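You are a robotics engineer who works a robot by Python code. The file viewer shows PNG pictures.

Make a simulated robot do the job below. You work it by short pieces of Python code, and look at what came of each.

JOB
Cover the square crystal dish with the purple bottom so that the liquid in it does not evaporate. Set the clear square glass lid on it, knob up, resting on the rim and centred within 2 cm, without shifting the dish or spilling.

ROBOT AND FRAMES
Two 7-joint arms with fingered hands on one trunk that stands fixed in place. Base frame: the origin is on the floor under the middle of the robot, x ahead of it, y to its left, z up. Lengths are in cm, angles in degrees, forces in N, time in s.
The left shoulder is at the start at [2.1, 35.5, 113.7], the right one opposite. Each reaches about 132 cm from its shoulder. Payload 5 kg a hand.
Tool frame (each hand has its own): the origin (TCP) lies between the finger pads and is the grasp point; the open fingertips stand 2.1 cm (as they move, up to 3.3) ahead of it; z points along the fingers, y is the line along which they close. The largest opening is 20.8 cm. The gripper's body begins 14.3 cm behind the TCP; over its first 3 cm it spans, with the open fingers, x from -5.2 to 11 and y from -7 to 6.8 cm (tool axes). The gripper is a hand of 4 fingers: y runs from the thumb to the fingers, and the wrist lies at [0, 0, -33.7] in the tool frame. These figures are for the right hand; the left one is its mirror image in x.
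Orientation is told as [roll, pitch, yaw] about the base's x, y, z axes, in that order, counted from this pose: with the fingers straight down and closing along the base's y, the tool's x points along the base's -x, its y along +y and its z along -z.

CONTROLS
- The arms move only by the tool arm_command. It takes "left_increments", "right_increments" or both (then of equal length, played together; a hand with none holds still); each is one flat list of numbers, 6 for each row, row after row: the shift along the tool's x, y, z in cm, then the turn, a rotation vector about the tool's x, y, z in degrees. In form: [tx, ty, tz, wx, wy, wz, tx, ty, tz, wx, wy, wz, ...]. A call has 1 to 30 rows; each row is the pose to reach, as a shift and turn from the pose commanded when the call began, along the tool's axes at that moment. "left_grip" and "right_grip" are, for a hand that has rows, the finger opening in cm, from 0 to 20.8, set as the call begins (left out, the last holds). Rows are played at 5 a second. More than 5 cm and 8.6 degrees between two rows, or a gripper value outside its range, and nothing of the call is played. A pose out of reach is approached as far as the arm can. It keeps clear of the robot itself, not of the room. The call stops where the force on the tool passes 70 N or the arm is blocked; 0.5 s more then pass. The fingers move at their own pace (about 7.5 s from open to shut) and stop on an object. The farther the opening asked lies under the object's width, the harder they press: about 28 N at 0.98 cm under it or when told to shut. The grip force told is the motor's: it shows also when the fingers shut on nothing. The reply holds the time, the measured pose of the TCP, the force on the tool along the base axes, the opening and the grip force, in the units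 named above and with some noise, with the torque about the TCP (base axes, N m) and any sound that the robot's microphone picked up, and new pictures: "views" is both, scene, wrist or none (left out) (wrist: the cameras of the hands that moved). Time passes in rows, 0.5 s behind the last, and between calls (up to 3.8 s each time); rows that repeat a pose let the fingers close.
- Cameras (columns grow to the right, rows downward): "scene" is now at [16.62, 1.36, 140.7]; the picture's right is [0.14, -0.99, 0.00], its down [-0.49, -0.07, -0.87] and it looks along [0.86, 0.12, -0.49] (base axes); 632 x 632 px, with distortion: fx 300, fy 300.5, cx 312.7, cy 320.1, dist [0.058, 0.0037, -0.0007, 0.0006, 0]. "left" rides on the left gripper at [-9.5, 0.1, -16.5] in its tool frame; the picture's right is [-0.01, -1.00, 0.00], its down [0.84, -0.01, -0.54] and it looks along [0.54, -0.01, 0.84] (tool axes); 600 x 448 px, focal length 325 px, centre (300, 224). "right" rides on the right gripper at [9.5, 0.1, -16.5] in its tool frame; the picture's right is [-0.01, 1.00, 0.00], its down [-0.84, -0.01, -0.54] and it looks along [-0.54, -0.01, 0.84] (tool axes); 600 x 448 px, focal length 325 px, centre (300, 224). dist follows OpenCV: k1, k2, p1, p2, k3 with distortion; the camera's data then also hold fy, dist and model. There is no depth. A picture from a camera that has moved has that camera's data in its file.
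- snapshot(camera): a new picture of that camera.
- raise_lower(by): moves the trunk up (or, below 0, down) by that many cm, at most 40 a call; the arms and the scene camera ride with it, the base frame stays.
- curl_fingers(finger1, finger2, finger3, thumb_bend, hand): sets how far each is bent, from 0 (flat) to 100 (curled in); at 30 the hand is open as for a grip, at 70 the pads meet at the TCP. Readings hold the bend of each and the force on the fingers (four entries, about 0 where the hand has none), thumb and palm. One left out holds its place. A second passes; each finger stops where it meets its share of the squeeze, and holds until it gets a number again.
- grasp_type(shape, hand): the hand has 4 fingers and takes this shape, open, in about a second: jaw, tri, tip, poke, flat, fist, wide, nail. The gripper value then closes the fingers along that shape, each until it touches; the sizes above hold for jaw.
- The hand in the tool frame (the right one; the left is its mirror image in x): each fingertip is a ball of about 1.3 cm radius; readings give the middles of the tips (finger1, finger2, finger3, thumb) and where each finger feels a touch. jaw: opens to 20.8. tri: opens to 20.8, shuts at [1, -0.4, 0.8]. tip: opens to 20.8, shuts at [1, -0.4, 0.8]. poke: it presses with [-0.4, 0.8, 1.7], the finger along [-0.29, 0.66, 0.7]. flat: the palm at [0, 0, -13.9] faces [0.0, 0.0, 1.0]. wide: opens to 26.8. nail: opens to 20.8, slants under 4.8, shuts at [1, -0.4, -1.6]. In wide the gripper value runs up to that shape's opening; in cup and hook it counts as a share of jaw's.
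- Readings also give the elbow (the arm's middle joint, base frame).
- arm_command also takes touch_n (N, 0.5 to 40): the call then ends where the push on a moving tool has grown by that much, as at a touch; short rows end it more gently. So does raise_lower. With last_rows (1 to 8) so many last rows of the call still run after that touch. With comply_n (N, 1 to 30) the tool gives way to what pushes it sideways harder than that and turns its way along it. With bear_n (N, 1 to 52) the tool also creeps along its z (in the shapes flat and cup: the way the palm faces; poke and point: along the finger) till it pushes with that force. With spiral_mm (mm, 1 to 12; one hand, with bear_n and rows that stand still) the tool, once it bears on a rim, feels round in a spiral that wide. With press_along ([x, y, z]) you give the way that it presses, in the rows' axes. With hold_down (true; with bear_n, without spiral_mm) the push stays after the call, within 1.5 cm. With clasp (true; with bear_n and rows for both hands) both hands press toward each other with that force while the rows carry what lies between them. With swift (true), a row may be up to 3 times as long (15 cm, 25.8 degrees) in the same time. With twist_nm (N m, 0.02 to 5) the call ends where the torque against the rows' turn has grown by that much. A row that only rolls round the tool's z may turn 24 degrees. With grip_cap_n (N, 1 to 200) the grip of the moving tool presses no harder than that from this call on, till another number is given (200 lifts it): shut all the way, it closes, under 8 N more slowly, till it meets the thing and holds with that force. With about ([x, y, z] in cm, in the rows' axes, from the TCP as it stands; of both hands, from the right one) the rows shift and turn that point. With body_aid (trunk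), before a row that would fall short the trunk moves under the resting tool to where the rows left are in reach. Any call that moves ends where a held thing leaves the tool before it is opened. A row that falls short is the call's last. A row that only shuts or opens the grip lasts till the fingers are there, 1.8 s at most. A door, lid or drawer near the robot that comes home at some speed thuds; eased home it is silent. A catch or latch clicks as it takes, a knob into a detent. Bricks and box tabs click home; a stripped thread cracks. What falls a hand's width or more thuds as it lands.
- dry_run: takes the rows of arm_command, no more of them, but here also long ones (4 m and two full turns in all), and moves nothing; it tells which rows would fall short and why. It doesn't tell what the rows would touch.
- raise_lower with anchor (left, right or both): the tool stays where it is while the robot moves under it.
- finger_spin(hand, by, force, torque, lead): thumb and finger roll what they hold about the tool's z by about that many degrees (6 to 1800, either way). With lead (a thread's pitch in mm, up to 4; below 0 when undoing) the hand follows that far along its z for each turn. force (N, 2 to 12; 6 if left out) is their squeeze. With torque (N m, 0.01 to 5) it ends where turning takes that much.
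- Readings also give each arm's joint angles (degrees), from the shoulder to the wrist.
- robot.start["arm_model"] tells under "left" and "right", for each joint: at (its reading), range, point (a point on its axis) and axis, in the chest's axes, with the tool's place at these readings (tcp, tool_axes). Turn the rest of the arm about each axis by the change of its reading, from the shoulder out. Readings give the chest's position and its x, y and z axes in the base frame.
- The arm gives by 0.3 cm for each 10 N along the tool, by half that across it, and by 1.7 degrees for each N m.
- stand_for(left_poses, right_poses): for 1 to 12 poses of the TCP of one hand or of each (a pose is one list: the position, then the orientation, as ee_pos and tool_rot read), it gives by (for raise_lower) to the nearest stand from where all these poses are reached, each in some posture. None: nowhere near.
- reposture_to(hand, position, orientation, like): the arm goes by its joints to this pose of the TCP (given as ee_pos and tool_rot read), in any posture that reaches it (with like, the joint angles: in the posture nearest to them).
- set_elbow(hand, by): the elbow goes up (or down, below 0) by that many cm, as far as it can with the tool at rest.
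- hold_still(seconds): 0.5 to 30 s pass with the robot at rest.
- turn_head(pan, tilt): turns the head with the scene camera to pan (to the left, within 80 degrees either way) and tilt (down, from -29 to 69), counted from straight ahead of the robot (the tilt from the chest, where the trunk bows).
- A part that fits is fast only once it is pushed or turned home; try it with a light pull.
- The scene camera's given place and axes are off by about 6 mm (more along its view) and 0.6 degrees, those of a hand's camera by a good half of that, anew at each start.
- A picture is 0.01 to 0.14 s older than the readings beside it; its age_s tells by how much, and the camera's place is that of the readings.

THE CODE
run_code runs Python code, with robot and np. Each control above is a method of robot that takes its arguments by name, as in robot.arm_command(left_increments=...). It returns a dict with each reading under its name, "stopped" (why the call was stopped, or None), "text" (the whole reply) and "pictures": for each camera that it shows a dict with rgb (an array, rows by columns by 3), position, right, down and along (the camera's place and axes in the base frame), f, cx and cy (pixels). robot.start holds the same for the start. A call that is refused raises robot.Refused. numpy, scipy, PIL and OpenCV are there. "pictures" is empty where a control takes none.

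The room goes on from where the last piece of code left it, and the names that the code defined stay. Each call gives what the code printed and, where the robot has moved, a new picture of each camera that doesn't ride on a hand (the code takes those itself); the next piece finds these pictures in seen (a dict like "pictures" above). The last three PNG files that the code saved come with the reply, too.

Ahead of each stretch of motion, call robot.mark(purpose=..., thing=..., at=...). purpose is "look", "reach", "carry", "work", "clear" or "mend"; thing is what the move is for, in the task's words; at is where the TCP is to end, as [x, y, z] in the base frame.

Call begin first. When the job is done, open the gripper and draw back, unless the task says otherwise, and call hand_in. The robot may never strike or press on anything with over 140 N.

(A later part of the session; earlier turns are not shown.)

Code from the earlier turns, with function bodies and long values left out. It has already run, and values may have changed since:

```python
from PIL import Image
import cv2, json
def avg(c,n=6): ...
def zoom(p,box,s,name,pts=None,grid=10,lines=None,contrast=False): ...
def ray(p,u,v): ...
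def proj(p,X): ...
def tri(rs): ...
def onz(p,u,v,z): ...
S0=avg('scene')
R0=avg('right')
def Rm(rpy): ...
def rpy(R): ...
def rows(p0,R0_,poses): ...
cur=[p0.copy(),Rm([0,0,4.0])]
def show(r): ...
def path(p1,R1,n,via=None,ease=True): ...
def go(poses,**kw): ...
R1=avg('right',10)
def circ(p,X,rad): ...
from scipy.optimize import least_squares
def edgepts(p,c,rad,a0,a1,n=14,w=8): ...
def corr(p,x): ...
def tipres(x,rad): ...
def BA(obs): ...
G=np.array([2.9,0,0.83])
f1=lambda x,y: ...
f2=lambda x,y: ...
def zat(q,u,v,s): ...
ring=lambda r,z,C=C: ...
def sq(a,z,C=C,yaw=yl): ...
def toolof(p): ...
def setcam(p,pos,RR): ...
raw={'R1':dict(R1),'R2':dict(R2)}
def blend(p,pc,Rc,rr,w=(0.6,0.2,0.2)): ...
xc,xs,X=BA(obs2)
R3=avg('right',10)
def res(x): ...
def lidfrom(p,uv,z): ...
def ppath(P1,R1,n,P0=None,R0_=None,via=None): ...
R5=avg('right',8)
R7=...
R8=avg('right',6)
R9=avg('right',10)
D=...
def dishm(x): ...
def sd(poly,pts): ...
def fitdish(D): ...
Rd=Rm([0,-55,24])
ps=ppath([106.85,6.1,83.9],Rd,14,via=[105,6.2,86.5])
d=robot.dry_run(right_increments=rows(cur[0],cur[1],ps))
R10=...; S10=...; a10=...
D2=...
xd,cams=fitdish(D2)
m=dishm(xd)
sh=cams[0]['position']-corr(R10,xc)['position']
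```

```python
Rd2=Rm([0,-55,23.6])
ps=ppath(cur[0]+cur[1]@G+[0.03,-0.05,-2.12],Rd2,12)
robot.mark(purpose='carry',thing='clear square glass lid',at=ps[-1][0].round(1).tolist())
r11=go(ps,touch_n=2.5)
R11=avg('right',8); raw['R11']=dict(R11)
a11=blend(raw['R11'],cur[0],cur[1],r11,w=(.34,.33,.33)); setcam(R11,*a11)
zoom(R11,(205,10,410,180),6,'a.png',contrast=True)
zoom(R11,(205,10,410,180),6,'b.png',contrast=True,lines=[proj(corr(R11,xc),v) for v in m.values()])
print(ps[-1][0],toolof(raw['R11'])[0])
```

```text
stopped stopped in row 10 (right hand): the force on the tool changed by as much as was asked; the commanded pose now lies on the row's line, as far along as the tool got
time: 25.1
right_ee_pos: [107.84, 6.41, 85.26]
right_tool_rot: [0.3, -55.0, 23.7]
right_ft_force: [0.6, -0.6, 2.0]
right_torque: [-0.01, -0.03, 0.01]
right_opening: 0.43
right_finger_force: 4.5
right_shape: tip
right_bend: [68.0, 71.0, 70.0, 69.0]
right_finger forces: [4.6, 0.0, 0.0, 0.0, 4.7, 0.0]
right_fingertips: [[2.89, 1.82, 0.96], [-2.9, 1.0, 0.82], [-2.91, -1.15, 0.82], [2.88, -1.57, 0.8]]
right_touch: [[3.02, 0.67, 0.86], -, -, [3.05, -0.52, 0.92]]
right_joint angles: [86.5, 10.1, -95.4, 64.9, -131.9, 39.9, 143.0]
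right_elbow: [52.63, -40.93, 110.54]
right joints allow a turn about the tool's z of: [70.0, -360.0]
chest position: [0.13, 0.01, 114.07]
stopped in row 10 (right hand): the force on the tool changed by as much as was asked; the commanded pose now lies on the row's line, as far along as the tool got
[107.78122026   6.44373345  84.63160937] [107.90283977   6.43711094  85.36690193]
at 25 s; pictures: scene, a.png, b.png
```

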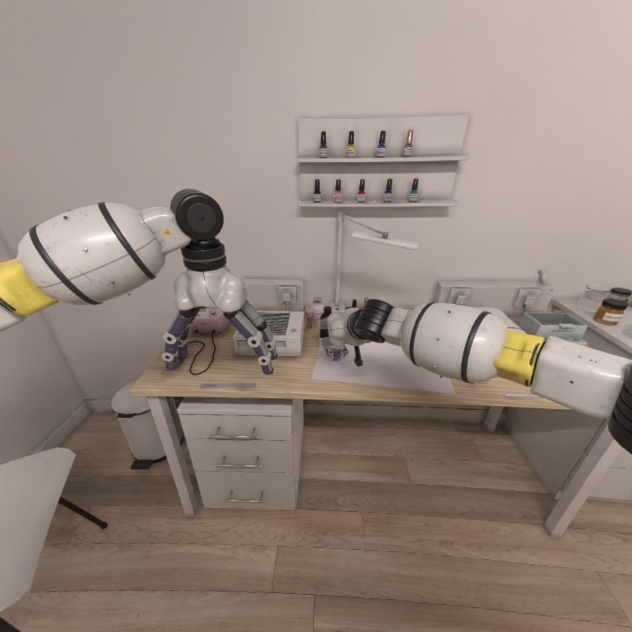

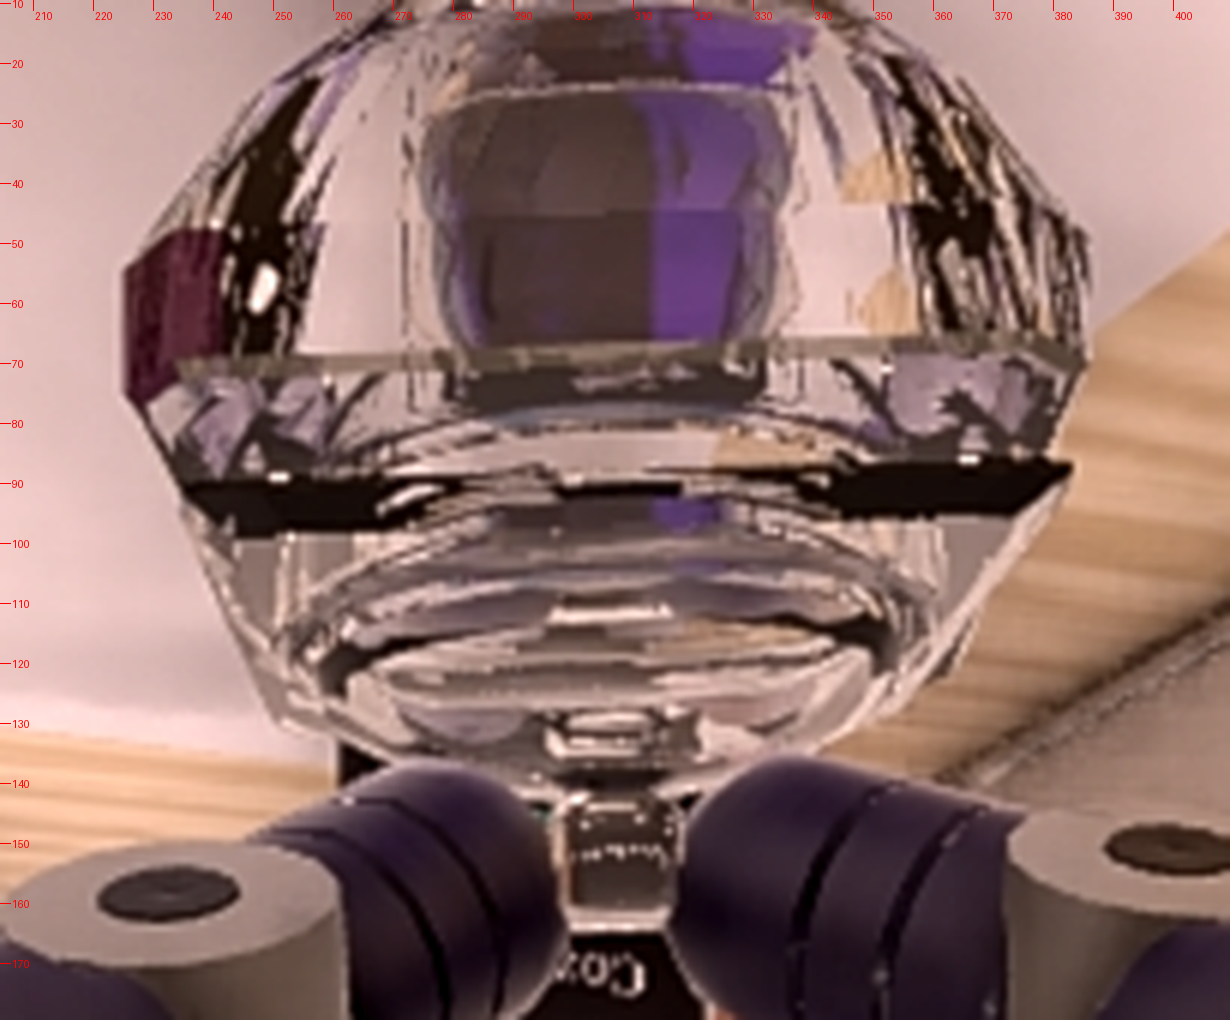

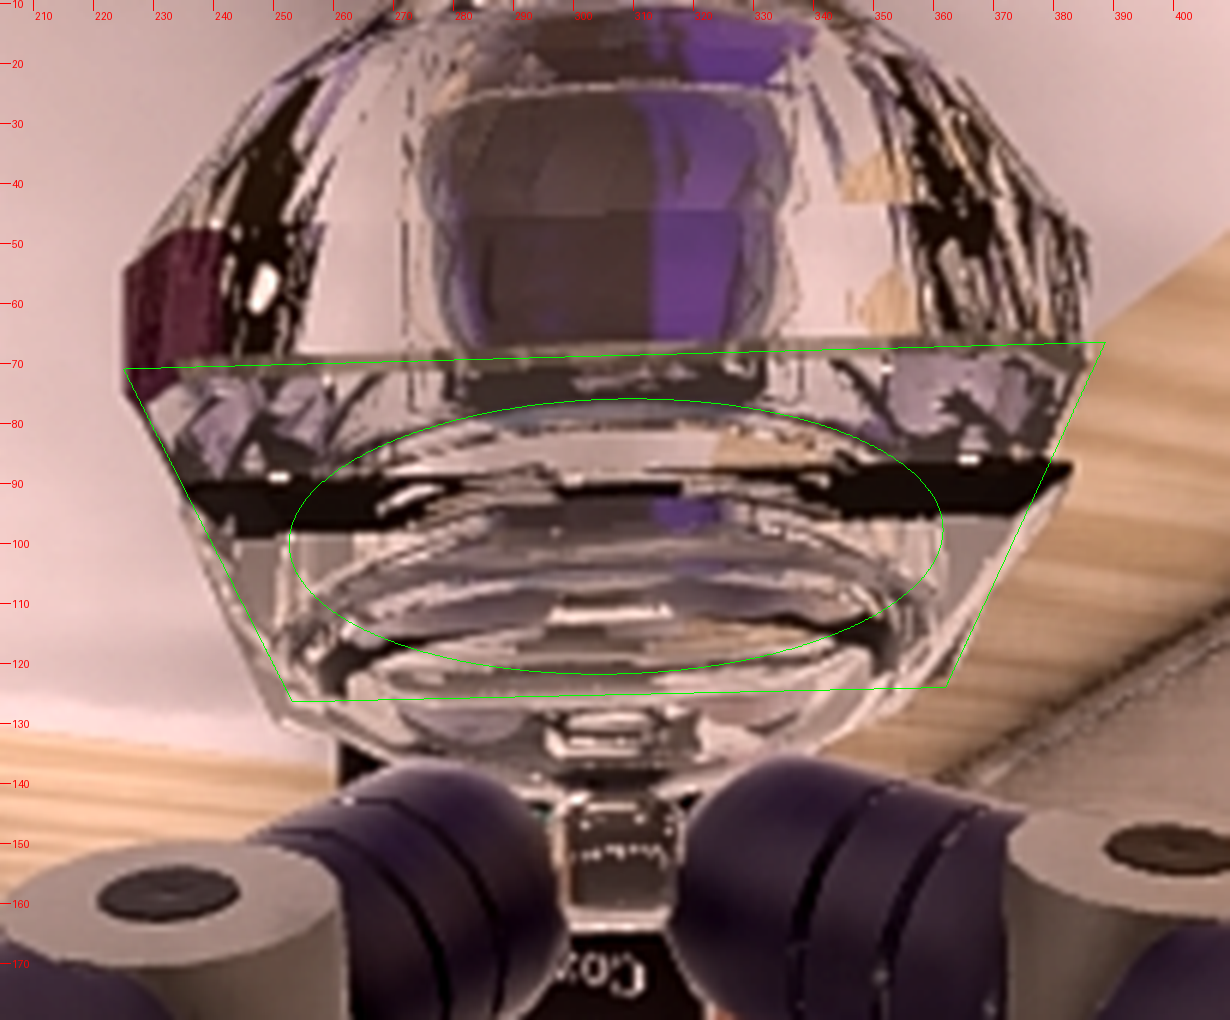

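```python
zoom(R11,(250,55,365,105),11,'a.png',contrast=True,grid=5)
zoom(R5,(250,55,365,105),11,'b.png',contrast=True,grid=5)
zoom(R3,(250,55,365,105),11,'c.png',contrast=True,grid=5)
for p,uv,pts in [(R5,[(379.5,74.8),(233.5,79)],[(273,77),(283,72.7),(298,70),(319,70),(330,72.3),(339,75.3)]),(R3,[(373.3,74.3),(235.7,70.5)],[(272,71),(336,73)])]:
    c=lidfrom(p,uv,75.68)[0]
    for dz in (.4,.5,.6,.7,.8): print(dz,[np.linalg.norm((onz(corr(p,xc),*u,75.68-dz)-c)[:2]).round(2).item() for u in pts])
q=corr(R11,xc)
for z in (79.8,79.9,79.95,80.0): print(z,lidfrom(R11,[(383.3,86.3),(234,90.2)],z))
for z in (79.15,79.2,79.25): print(z,lidfrom(R11,[(385.6,70.5),(225.2,75.5)],z),lidfrom(R10,[(385.3,39.7),(226.6,44.5)],z))
```

```text
0.4 [3.09, 3.21, 3.25, 3.23, 3.15, 3.07]
0.5 [2.93, 3.04, 3.06, 3.05, 2.97, 2.9]
0.6 [2.78, 2.86, 2.87, 2.87, 2.8, 2.75]
0.7 [2.64, 2.69, 2.69, 2.68, 2.63, 2.61]
0.8 [2.51, 2.52, 2.5, 2.5, 2.46, 2.47]
0.4 [3.45, 3.41]
0.5 [3.38, 3.35]
0.6 [3.31, 3.27]
0.7 [3.24, 3.21]
0.8 [3.17, 3.15]
79.8 (array([107.26,   6.35,  79.8 ]), np.float64(6.92), np.float64(25.3))
79.9 (array([107.02,   6.25,  79.9 ]), np.float64(6.82), np.float64(25.4))
79.95 (array([106.9 ,   6.19,  79.95]), np.float64(6.77), np.float64(25.4))
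80.0 (array([106.78,   6.14,  80.  ]), np.float64(6.72), np.float64(25.4))
79.15 (array([107.38,   6.29,  79.15]), np.float64(7.38), np.float64(25.8)) (array([107.35,   6.38,  79.15]), np.float64(7.36), np.float64(25.8))
79.2 (array([107.28,   6.24,  79.2 ]), np.float64(7.33), np.float64(25.8)) (array([107.26,   6.33,  79.2 ]), np.float64(7.32), np.float64(25.8))
79.25 (array([107.16,   6.18,  79.25]), np.float64(7.29), np.float64(25.8)) (array([107.18,   6.29,  79.25]), np.float64(7.29), np.float64(25.8))
at 25 s; pictures: a.png, b.png, c.png
```

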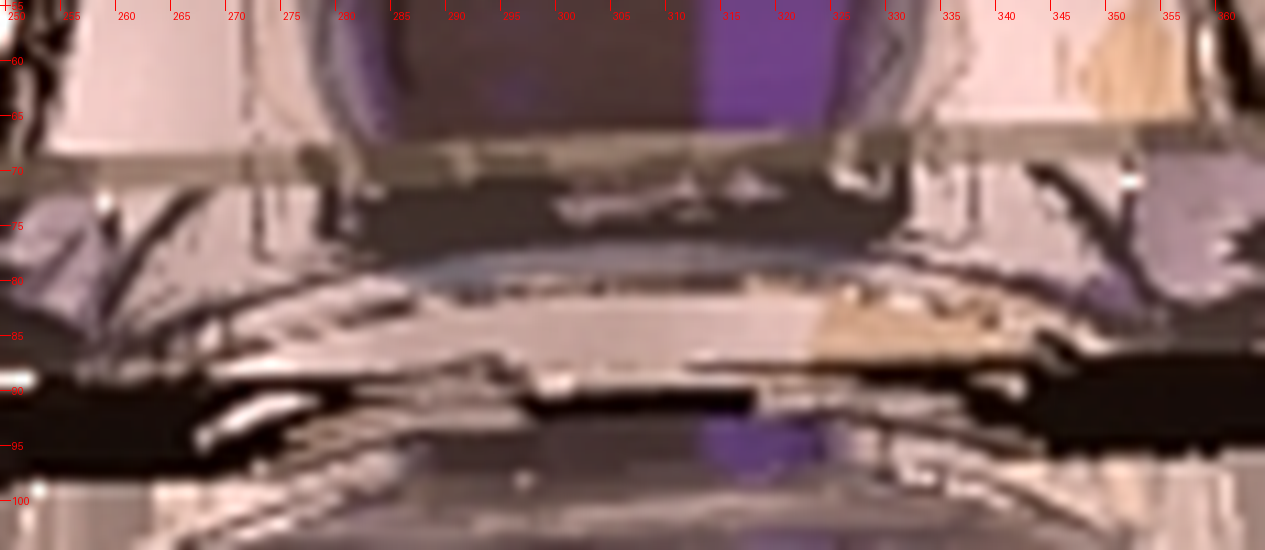

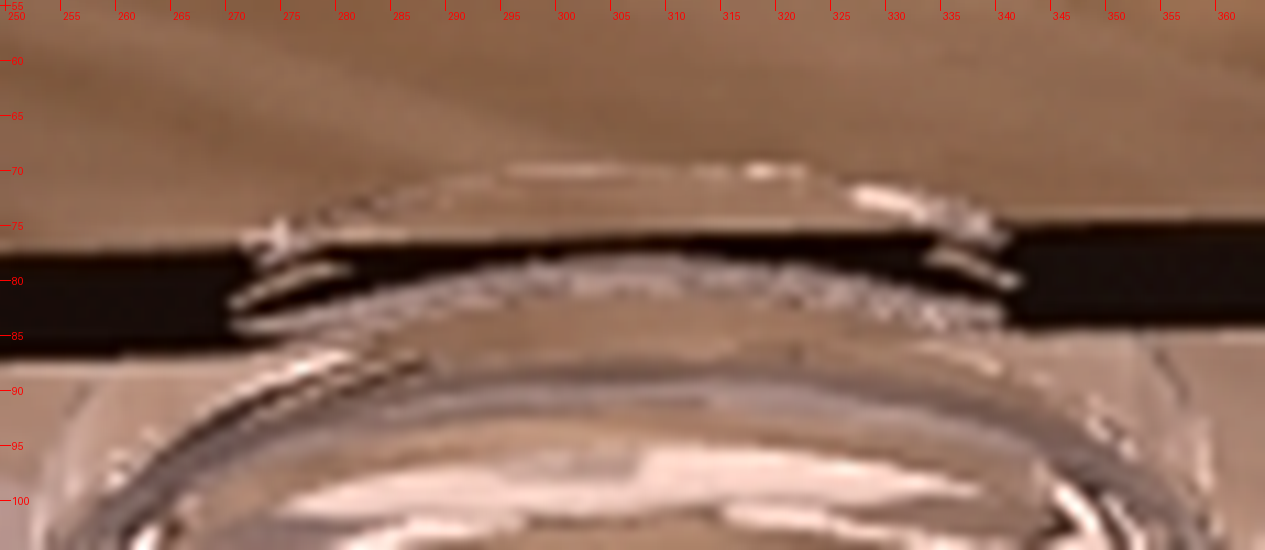

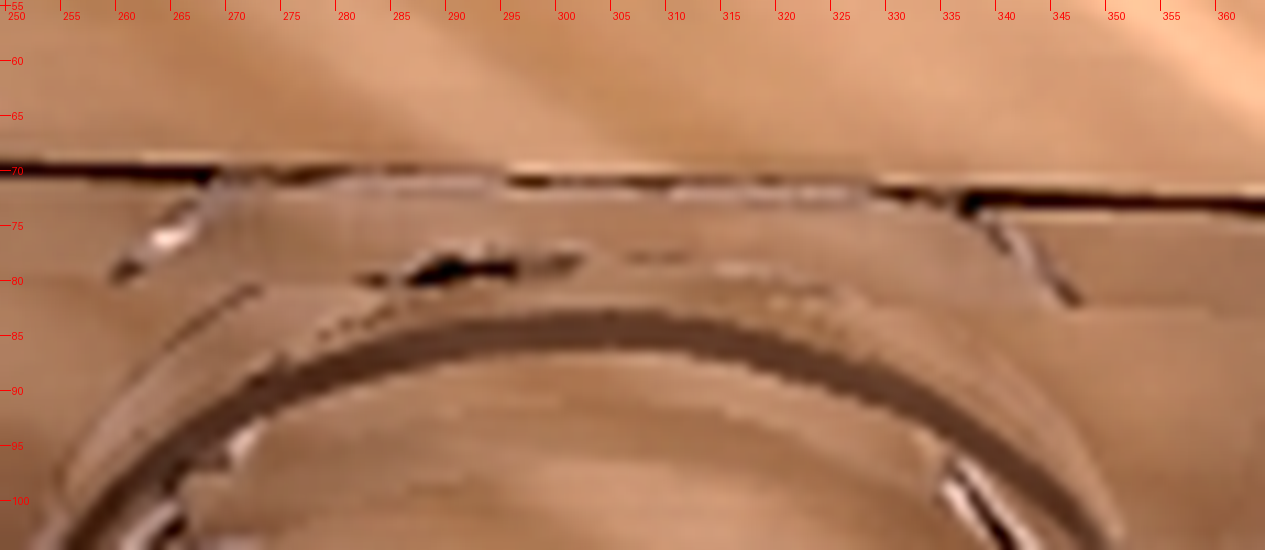

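```python
cur[0],cur[1]=a11[0].copy(),Rm([0,-55,23.7])
hd=np.array([np.cos(np.radians(24)),np.sin(np.radians(24)),0]);ld=np.array([-hd[1],hd[0],0]);ez=np.array([0,0,1.])
b=cur[0].copy(); dd=0.3*hd-0.12*ld
ps=[(b+0.3*dd+0.1*ez,cur[1]),(b+0.75*dd+0.1*ez,cur[1]),(b+dd+0.05*ez,cur[1])]+[(b+dd-z*ez,cur[1]) for z in (0.05,0.15,0.27,0.39,0.5,0.58,0.63)]
robot.mark(purpose='carry',thing='clear square glass lid',at=ps[-1][0].round(1).tolist())
r12=go(ps[:3])
R12=avg('right',6); zoom(R12,(205,10,410,180),6,'a.png',contrast=True)
r13=go(ps[3:],touch_n=2.5)
R13=avg('right',8); raw['R13']=dict(R13)
zoom(R13,(205,10,410,180),6,'b.png',contrast=True)
print(ps[-1][0],toolof(raw['R13'])[0])
```

```text
stopped None
time: 25.7
right_ee_pos: [107.92, 6.47, 85.31]
right_tool_rot: [0.3, -55.0, 23.7]
right_ft_force: [-0.4, -0.4, -0.1]
right_torque: [0.0, 0.03, -0.04]
right_opening: 0.42
right_finger_force: 2.9
right_shape: tip
right_bend: [68.0, 71.0, 70.0, 69.0]
right_finger forces: [3.7, 0.1, 0.0, 0.0, 3.5, 0.0]
right_fingertips: [[2.89, 1.82, 0.96], [-2.88, 1.11, 0.8], [-2.91, -1.15, 0.82], [2.99, -1.68, 0.84]]
right_touch: [[2.9, 0.72, 0.92], -, -, [2.93, -0.51, 0.88]]
right_joint angles: [86.5, 10.0, -95.4, 64.5, -131.6, 39.8, 142.7]
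right_elbow: [52.79, -40.65, 110.75]
right joints allow a turn about the tool's z of: [70.0, -360.0]
chest position: [0.13, 0.01, 114.06]
stopped stopped in row 4 (right hand): the force on the tool changed by as much as was asked; the commanded pose now lies on the row's line, as far along as the tool got
time: 27.0
right_ee_pos: [107.98, 6.6, 85.37]
right_tool_rot: [0.3, -55.0, 23.7]
right_ft_force: [-0.1, 0.7, 0.8]
right_torque: [-0.01, 0.03, 0.02]
right_opening: 0.49
right_finger_force: 4.2
right_shape: tip
right_bend: [68.0, 71.0, 70.0, 69.0]
right_finger forces: [4.4, 0.1, 0.0, 0.0, 3.9, 0.0]
right_fingertips: [[2.89, 1.82, 0.96], [-2.88, 1.11, 0.8], [-2.91, -1.15, 0.82], [2.87, -1.66, 0.77]]
right_touch: [[2.93, 0.71, 0.82], -, -, [3.02, -0.58, 0.93]]
right_joint angles: [86.3, 9.9, -95.3, 64.3, -131.7, 39.7, 142.6]
right_elbow: [52.66, -40.5, 110.34]
right joints allow a turn about the tool's z of: [70.0, -360.0]
chest position: [0.13, 0.01, 114.06]
stopped in row 4 (right hand): the force on the tool changed by as much as was asked; the commanded pose now lies on the row's line, as far along as the tool got
[108.18360916   6.43134215  84.66527764] [108.26885141   6.55406985  85.24926448]
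at 27 s; pictures: scene, a.png, b.png
```

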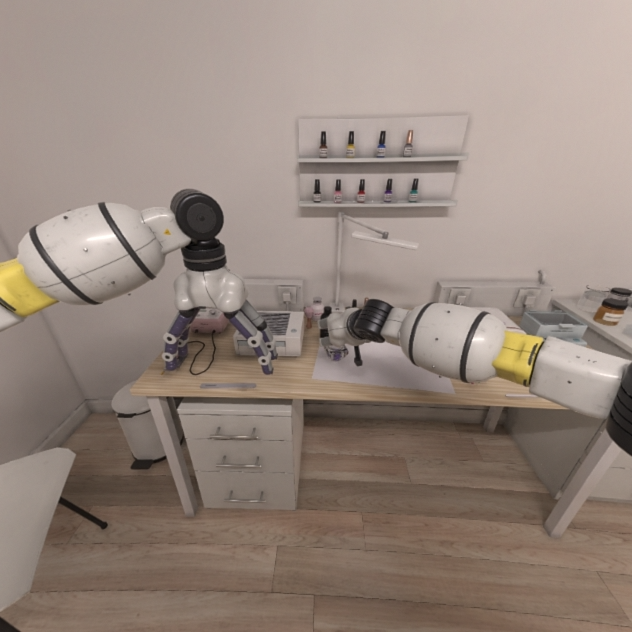

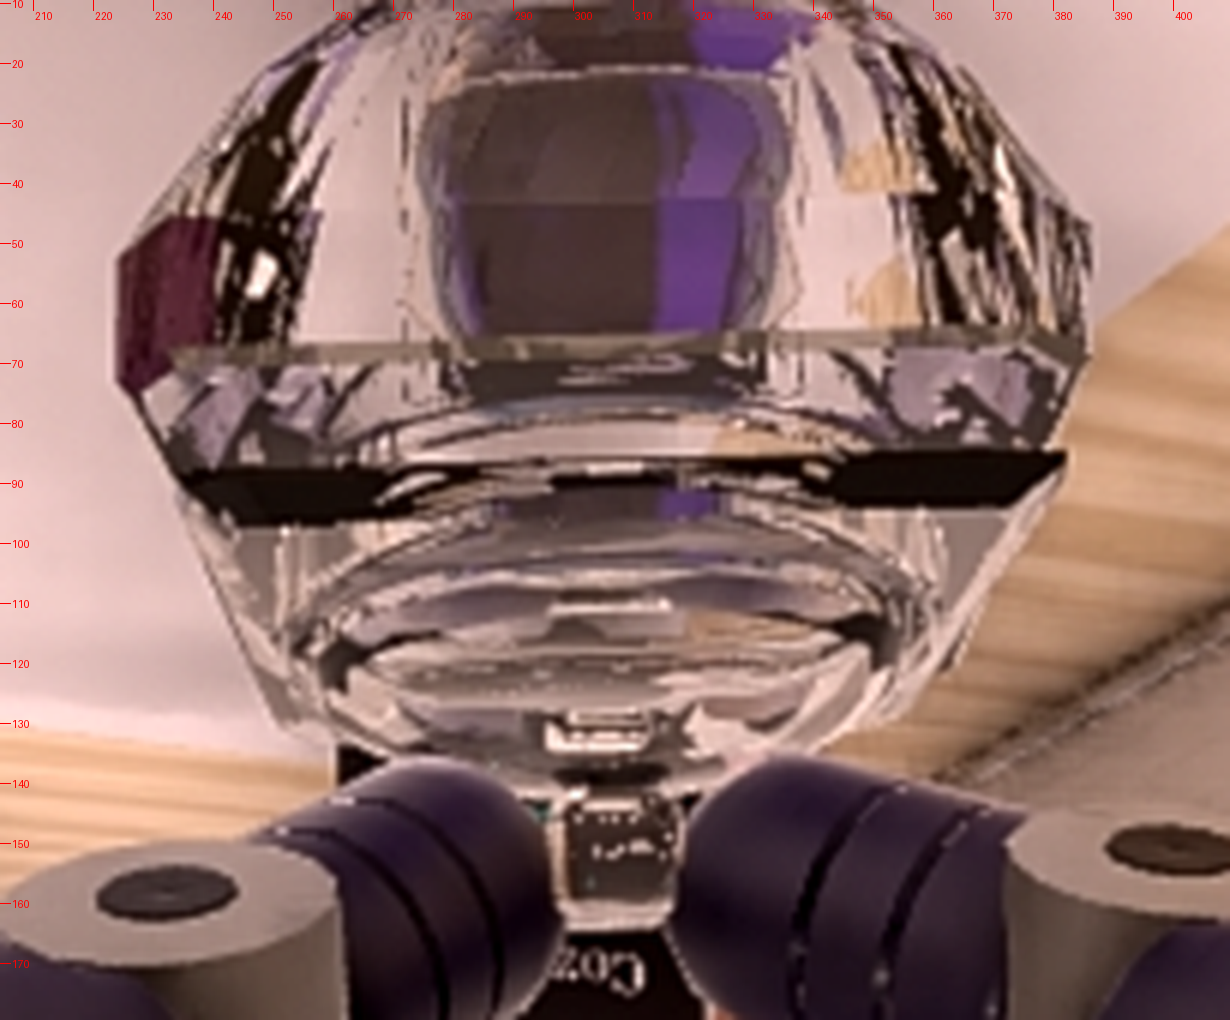

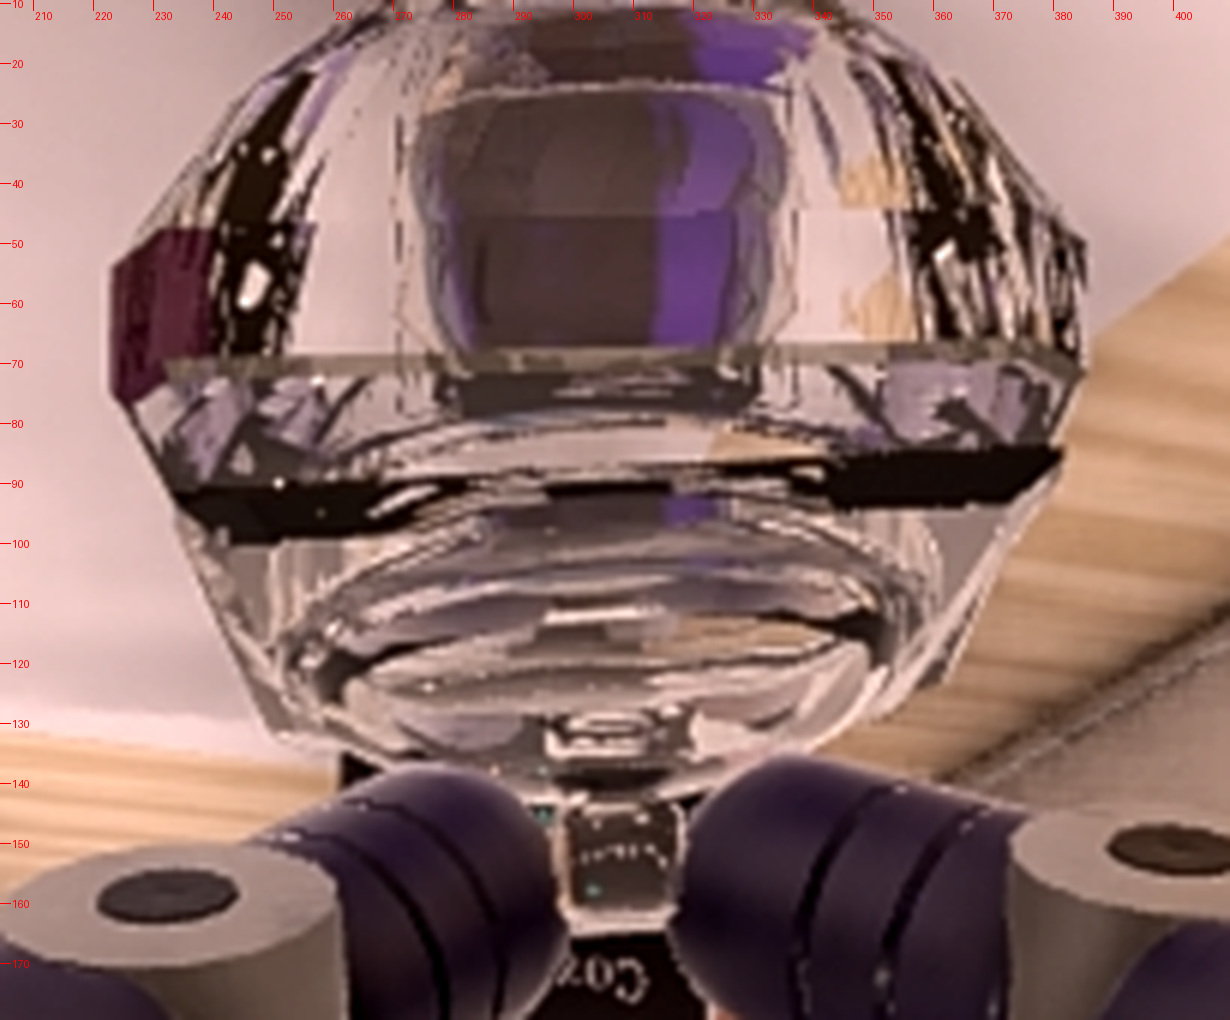

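```python
def strip(ps,box,s,name,vert=False,grid=5):
    ims=[]
    for p in ps: zoom(p,box,s,'tmp.jpg',contrast=True,grid=grid); ims.append(Image.open('tmp.jpg').copy())
    w,hh=ims[0].size
    im=Image.new('RGB',(w,hh*len(ims)) if vert else (w*len(ims),hh))
    for i,a in enumerate(ims): im.paste(a,(0,hh*i) if vert else (w*i,0))
    im.save(name)
L=[R7,R9,R10,R11,R13]
strip(L,(288,120,326,175),9,'a.png')
strip(L,(222,65,272,145),7,'b.png',grid=10)
strip(L,(340,65,390,145),7,'c.png',grid=10)
def flow(a,b,pts,w=15):
    g=lambda p:cv2.cvtColor(p['rgb'],cv2.COLOR_RGB2GRAY)
    P=np.array(pts,np.float32)[:,None]
    Q,st,_=cv2.calcOpticalFlowPyrLK(g(a),g(b),P,None,winSize=(w,w),maxLevel=2)
    return (Q-P)[:,0]
pts=[(57,120),(120,122),(176,130),(78,195),(220,412),(310,415),(360,220),(487,47),(548,118),(548,148),(488,165),(568,203),(225,54),(225,75),(385,50),(385,70),(313,44),(231,159),(400,151)]
for k,u,v in zip(pts,flow(R11,R12,pts),flow(R11,R13,pts)): print(k,u.round(2),v.round(2))
```

```text
(57, 120) [ 1.11 -0.13] [2.07 0.77]
(120, 122) [-4.58 -0.79] [-3.68  0.15]
(176, 130) [-0.03 -0.26] [0.03 0.48]
(78, 195) [-0.96 -0.52] [-0.8   0.88]
(220, 412) [-0.5   1.05] [-0.19  1.71]
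(310, 415) [-0.15  0.82] [0.24 1.28]
(360, 220) [-0.61  3.69] [-0.02  5.22]
(487, 47) [16.16  1.57] [3.35 0.42]
(548, 118) [ 1.35 -2.19] [2.66 0.51]
(548, 148) [1.92 9.34] [3.09 7.26]
(488, 165) [0.86 2.83] [2.09 1.48]
(568, 203) [ 1.63 -0.28] [1.72 0.78]
(225, 54) [-0.89 -2.11] [-1.99 -0.18]
(225, 75) [-1.05 -2.02] [-2.12 -0.03]
(385, 50) [ 0.36 -1.27] [-0.28  1.24]
(385, 70) [ 0.3  -1.13] [-0.48  1.05]
(313, 44) [ 0.11 -1.58] [0.05 0.78]
(231, 159) [-0.23 -0.16] [-0.1   0.36]
(400, 151) [0.13 0.04] [0.37 0.03]
at 27 s; pictures: a.png, b.png, c.png
```

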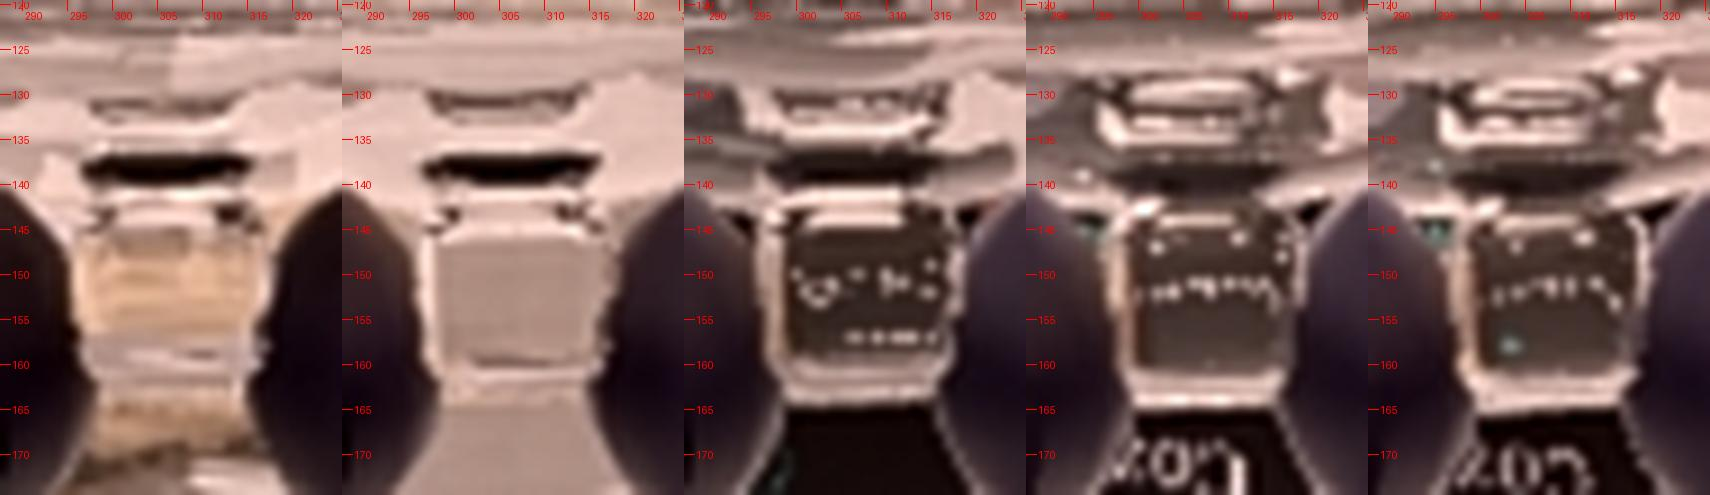

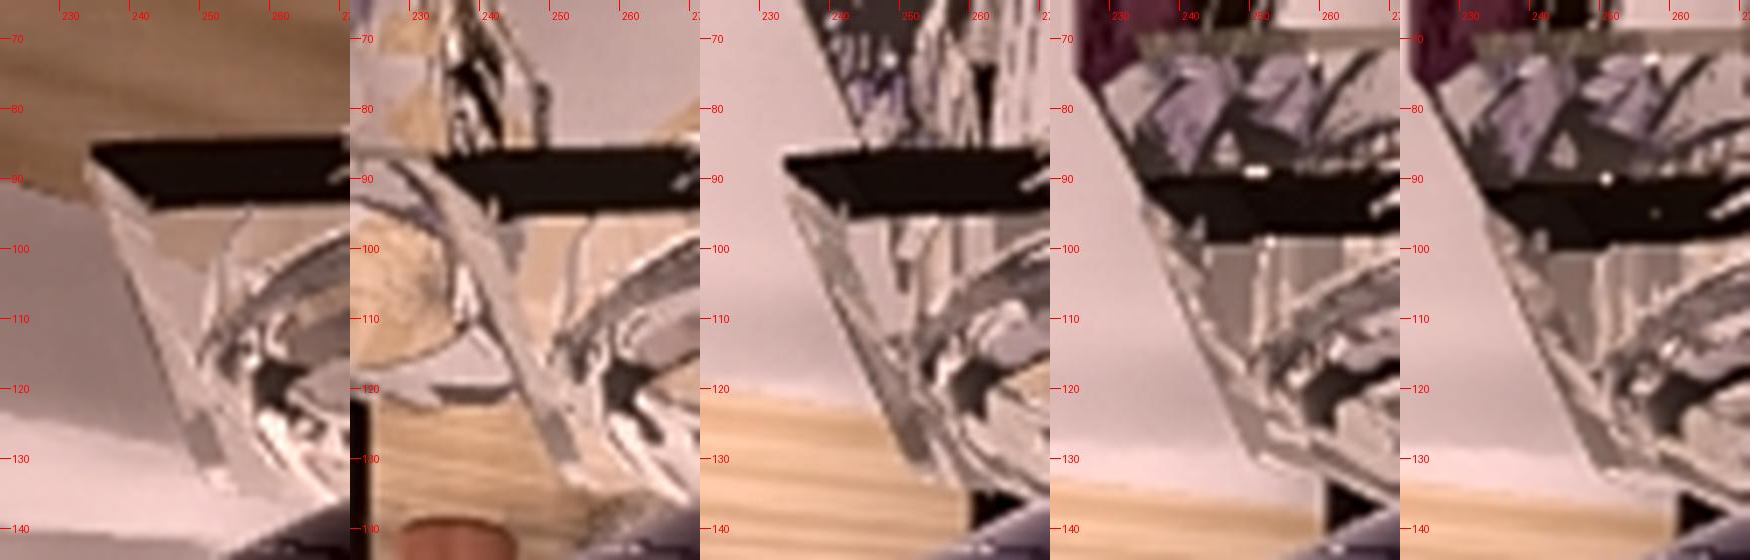

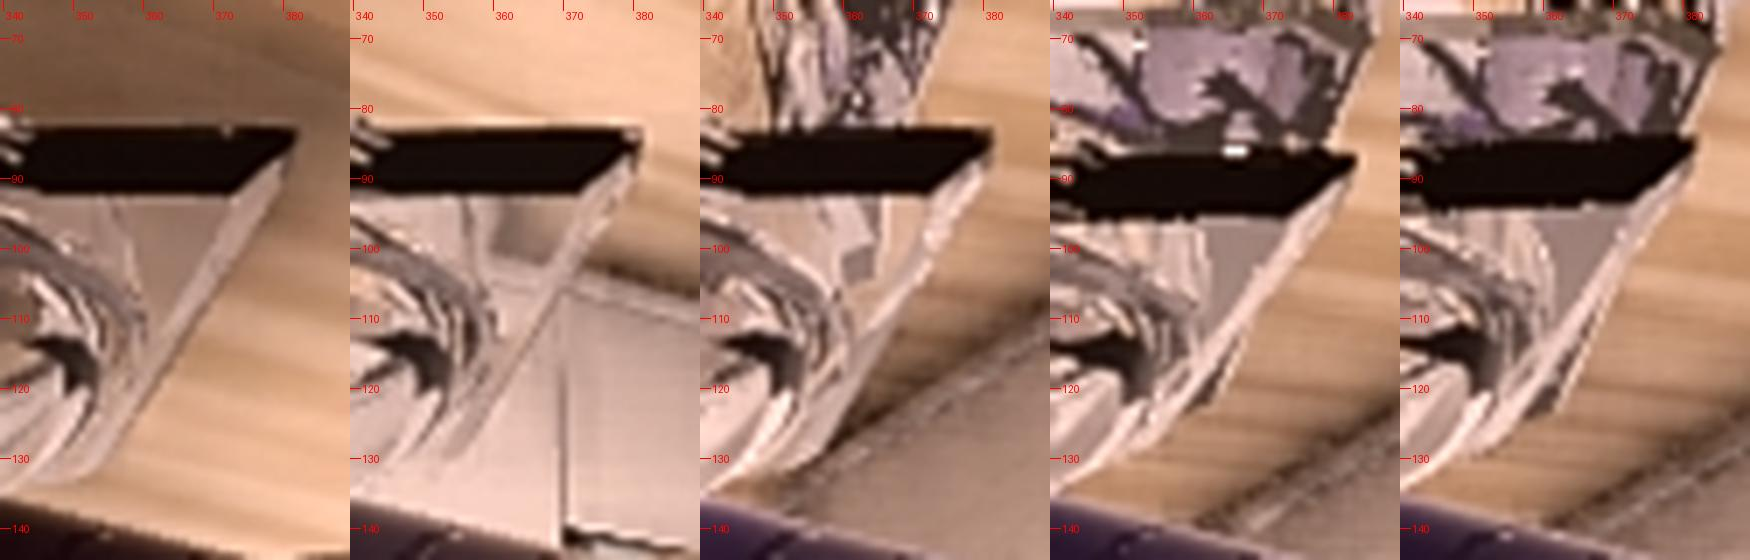

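```python
a13=blend(raw['R13'],cur[0],cur[1],r13,w=(.2,.5,.3)); setcam(R13,*a13)
cur[0],cur[1]=a13[0].copy(),Rm([0,-55,23.7])
b=cur[0].copy(); dd=0.3*hd+0.06*ld
ps=[(b+0.25*ez,cur[1]),(b+0.4*dd+0.3*ez,cur[1]),(b+dd+0.25*ez,cur[1])]+[(b+dd-z*ez,cur[1]) for z in (-0.12,0,0.1,0.2,0.3,0.4,0.5,0.58,0.63)]
robot.mark(purpose='mend',thing='clear square glass lid',at=ps[-1][0].round(1).tolist())
r14=go(ps[:3])
R14=avg('right',6); zoom(R14,(205,10,410,180),6,'a.png',contrast=True)
r15=go(ps[3:],touch_n=2.5)
R15=avg('right',8); raw['R15']=dict(R15)
zoom(R15,(205,10,410,180),6,'b.png',contrast=True)
print(ps[-1][0],toolof(raw['R15'])[0])
for k,u,v in zip(pts,flow(R13,R14,pts),flow(R13,R15,pts)): print(k,u.round(2),v.round(2))
```

```text
stopped None
time: 27.8
right_ee_pos: [108.41, 6.71, 85.39]
right_tool_rot: [0.4, -54.9, 23.6]
right_ft_force: [-0.3, -0.3, -0.1]
right_torque: [-0.03, 0.01, 0.0]
right_opening: 0.49
right_finger_force: 2.9
right_shape: tip
right_bend: [68.0, 71.0, 70.0, 69.0]
right_finger forces: [3.6, 0.0, 0.0, 0.0, 3.7, 0.1]
right_fingertips: [[2.89, 1.82, 0.96], [-2.88, 1.11, 0.8], [-2.91, -1.15, 0.82], [2.87, -1.66, 0.77]]
right_touch: [[2.84, 0.62, 0.77], -, -, [2.93, -0.55, 0.91]]
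right_joint angles: [86.4, 9.5, -95.1, 63.4, -130.9, 39.6, 141.7]
right_elbow: [52.71, -40.45, 110.39]
right joints allow a turn about the tool's z of: [70.0, -350.0]
chest position: [0.13, 0.02, 114.07]
stopped stopped in row 6 (right hand): the force on the tool changed by as much as was asked; the commanded pose now lies on the row's line, as far along as the tool got
time: 29.6
right_ee_pos: [108.39, 6.55, 85.22]
right_tool_rot: [0.3, -54.8, 23.6]
right_ft_force: [-0.1, 0.5, 1.5]
right_torque: [-0.05, -0.01, 0.01]
right_opening: 0.31
right_finger_force: 4.0
right_shape: tip
right_bend: [68.0, 71.0, 70.0, 69.0]
right_finger forces: [4.4, 0.0, 0.0, 0.0, 4.7, 0.1]
right_fingertips: [[2.86, 1.68, 0.85], [-2.87, 1.05, 0.82], [-2.91, -1.15, 0.82], [2.97, -1.47, 0.91]]
right_touch: [[2.9, 0.59, 0.75], -, -, [2.99, -0.53, 0.92]]
right_joint angles: [86.2, 9.6, -95.0, 63.6, -131.4, 39.6, 141.9]
right_elbow: [52.91, -40.34, 110.11]
right joints allow a turn about the tool's z of: [70.0, -350.0]
chest position: [0.12, 0.01, 114.07]
stopped in row 6 (right hand): the force on the tool changed by as much as was asked; the commanded pose now lies on the row's line, as far along as the tool got
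[108.37408514   6.75386864  84.67963224] [108.49303759   6.61417798  85.28398595]
(57, 120) [-2.38 -2.96] [-0.27 -0.5 ]
(120, 122) [-2.51 -2.97] [-16.82  -2.38]
(176, 130) [-0.54 -2.42] [-0.56 -0.42]
(78, 195) [-1.73 -2.5 ] [-1.34 -0.92]
(220, 412) [-0.51  1.09] [-0.61  1.89]
(310, 415) [-0.48  1.26] [-0.56  1.62]
(360, 220) [ 0.29 -1.18] [0.07 0.85]
(487, 47) [36.95 -2.09] [26.15  1.96]
(548, 118) [  3.95 -12.8 ] [ 2.97 -4.57]
(548, 148) [ 4.42 -3.42] [3.19 0.31]
(488, 165) [3.61 6.23] [2.46 4.91]
(568, 203) [11.63 -2.56] [0.87 0.2 ]
(225, 54) [-1.24 -7.45] [-0.92  0.11]
(225, 75) [-1.24 -6.72] [-0.86  0.14]
(385, 50) [ 1.07 -8.12] [-0.35 -0.65]
(385, 70) [-3.18  0.71] [-0.13 -0.68]
(313, 44) [-0.44 -7.84] [-0.8  -0.96]
(231, 159) [-0.3  -0.15] [-0.35 -1.01]
(400, 151) [-0.03  0.09] [-1.21 -0.03]
at 30 s; pictures: scene, a.png, b.png
```

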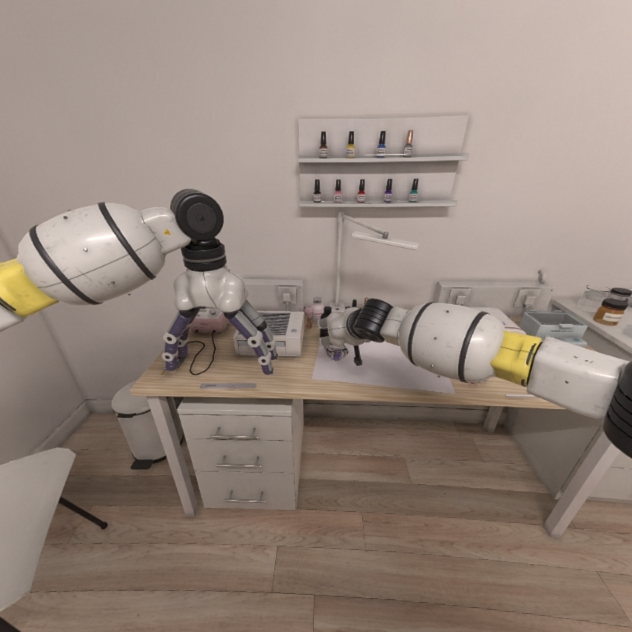

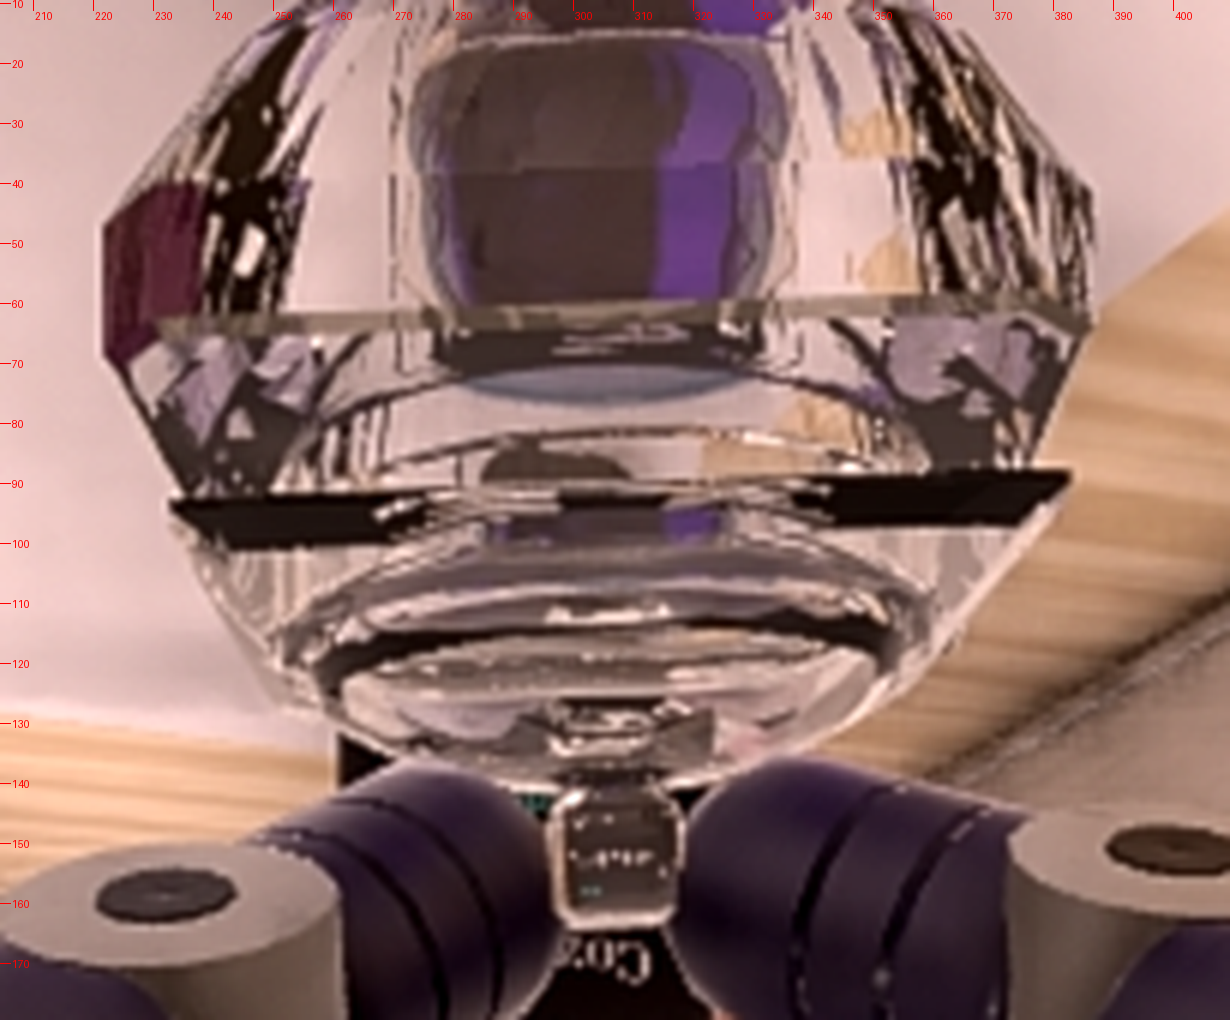

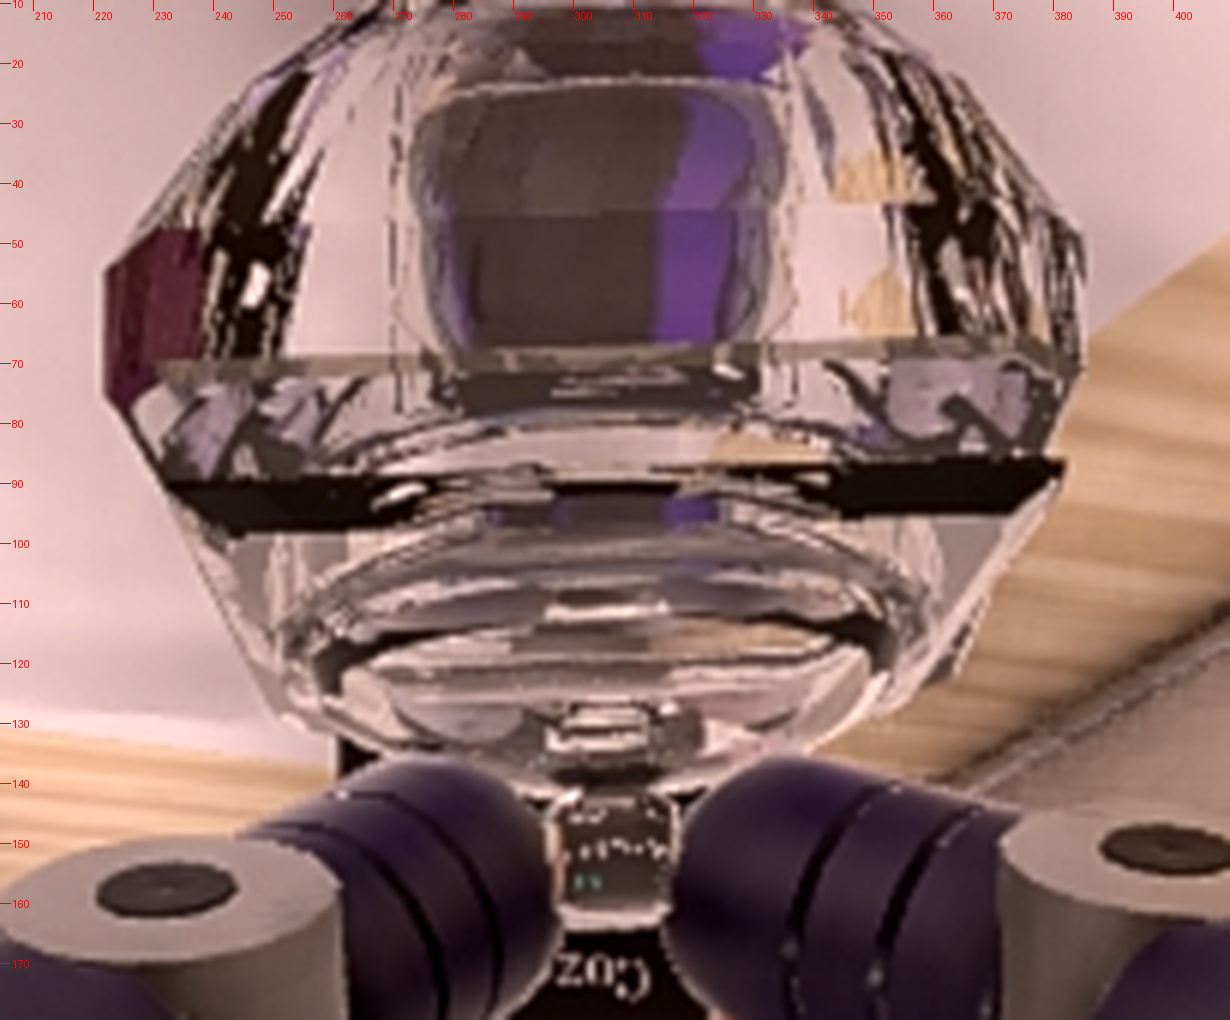

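```python
a15=blend(raw['R15'],cur[0],cur[1],r15,w=(.2,.5,.3)); setcam(R15,*a15)
strip([R10,R14,R15],(215,55,275,145),10,'a.png',grid=5)
strip([R10,R14,R15],(335,55,395,145),10,'b.png',grid=5)
for n,p,uv in [('R10',R10,[(385.3,39.7),(226.6,44.5)]),('R11',R11,[(385.6,70.5),(225.2,75.5)]),('R13',R13,[(385.15,71.6),(223.1,75.45)]),('R15',R15,[(384.95,70.9),(222.2,75.6)])]:
    print(n,lidfrom(p,uv,79.18))
S15=avg('scene',12)
m0=dishm(xd)
ims=[]
for p in (S0,S10,S15):
    zoom(p,(315,333,355,368),15,'tmp.jpg',contrast=True,grid=5,lines=[proj(corr(p,xs),v) for v in m0.values()]+[proj(corr(p,xs),ring(2.0,75.05,xd[:2]))]); ims.append(np.array(Image.open('tmp.jpg')))
Image.fromarray(np.hstack(ims)).save('c.png')
```

```text
R10 (array([107.3 ,   6.34,  79.18]), np.float64(7.33), np.float64(25.8))
R11 (array([107.32,   6.26,  79.18]), np.float64(7.34), np.float64(25.8))
R13 (array([107.75,   6.38,  79.18]), np.float64(7.46), np.float64(24.9))
R15 (array([107.92,   6.32,  79.18]), np.float64(7.42), np.float64(25.5))
at 30 s; pictures: a.png, b.png, c.png
```

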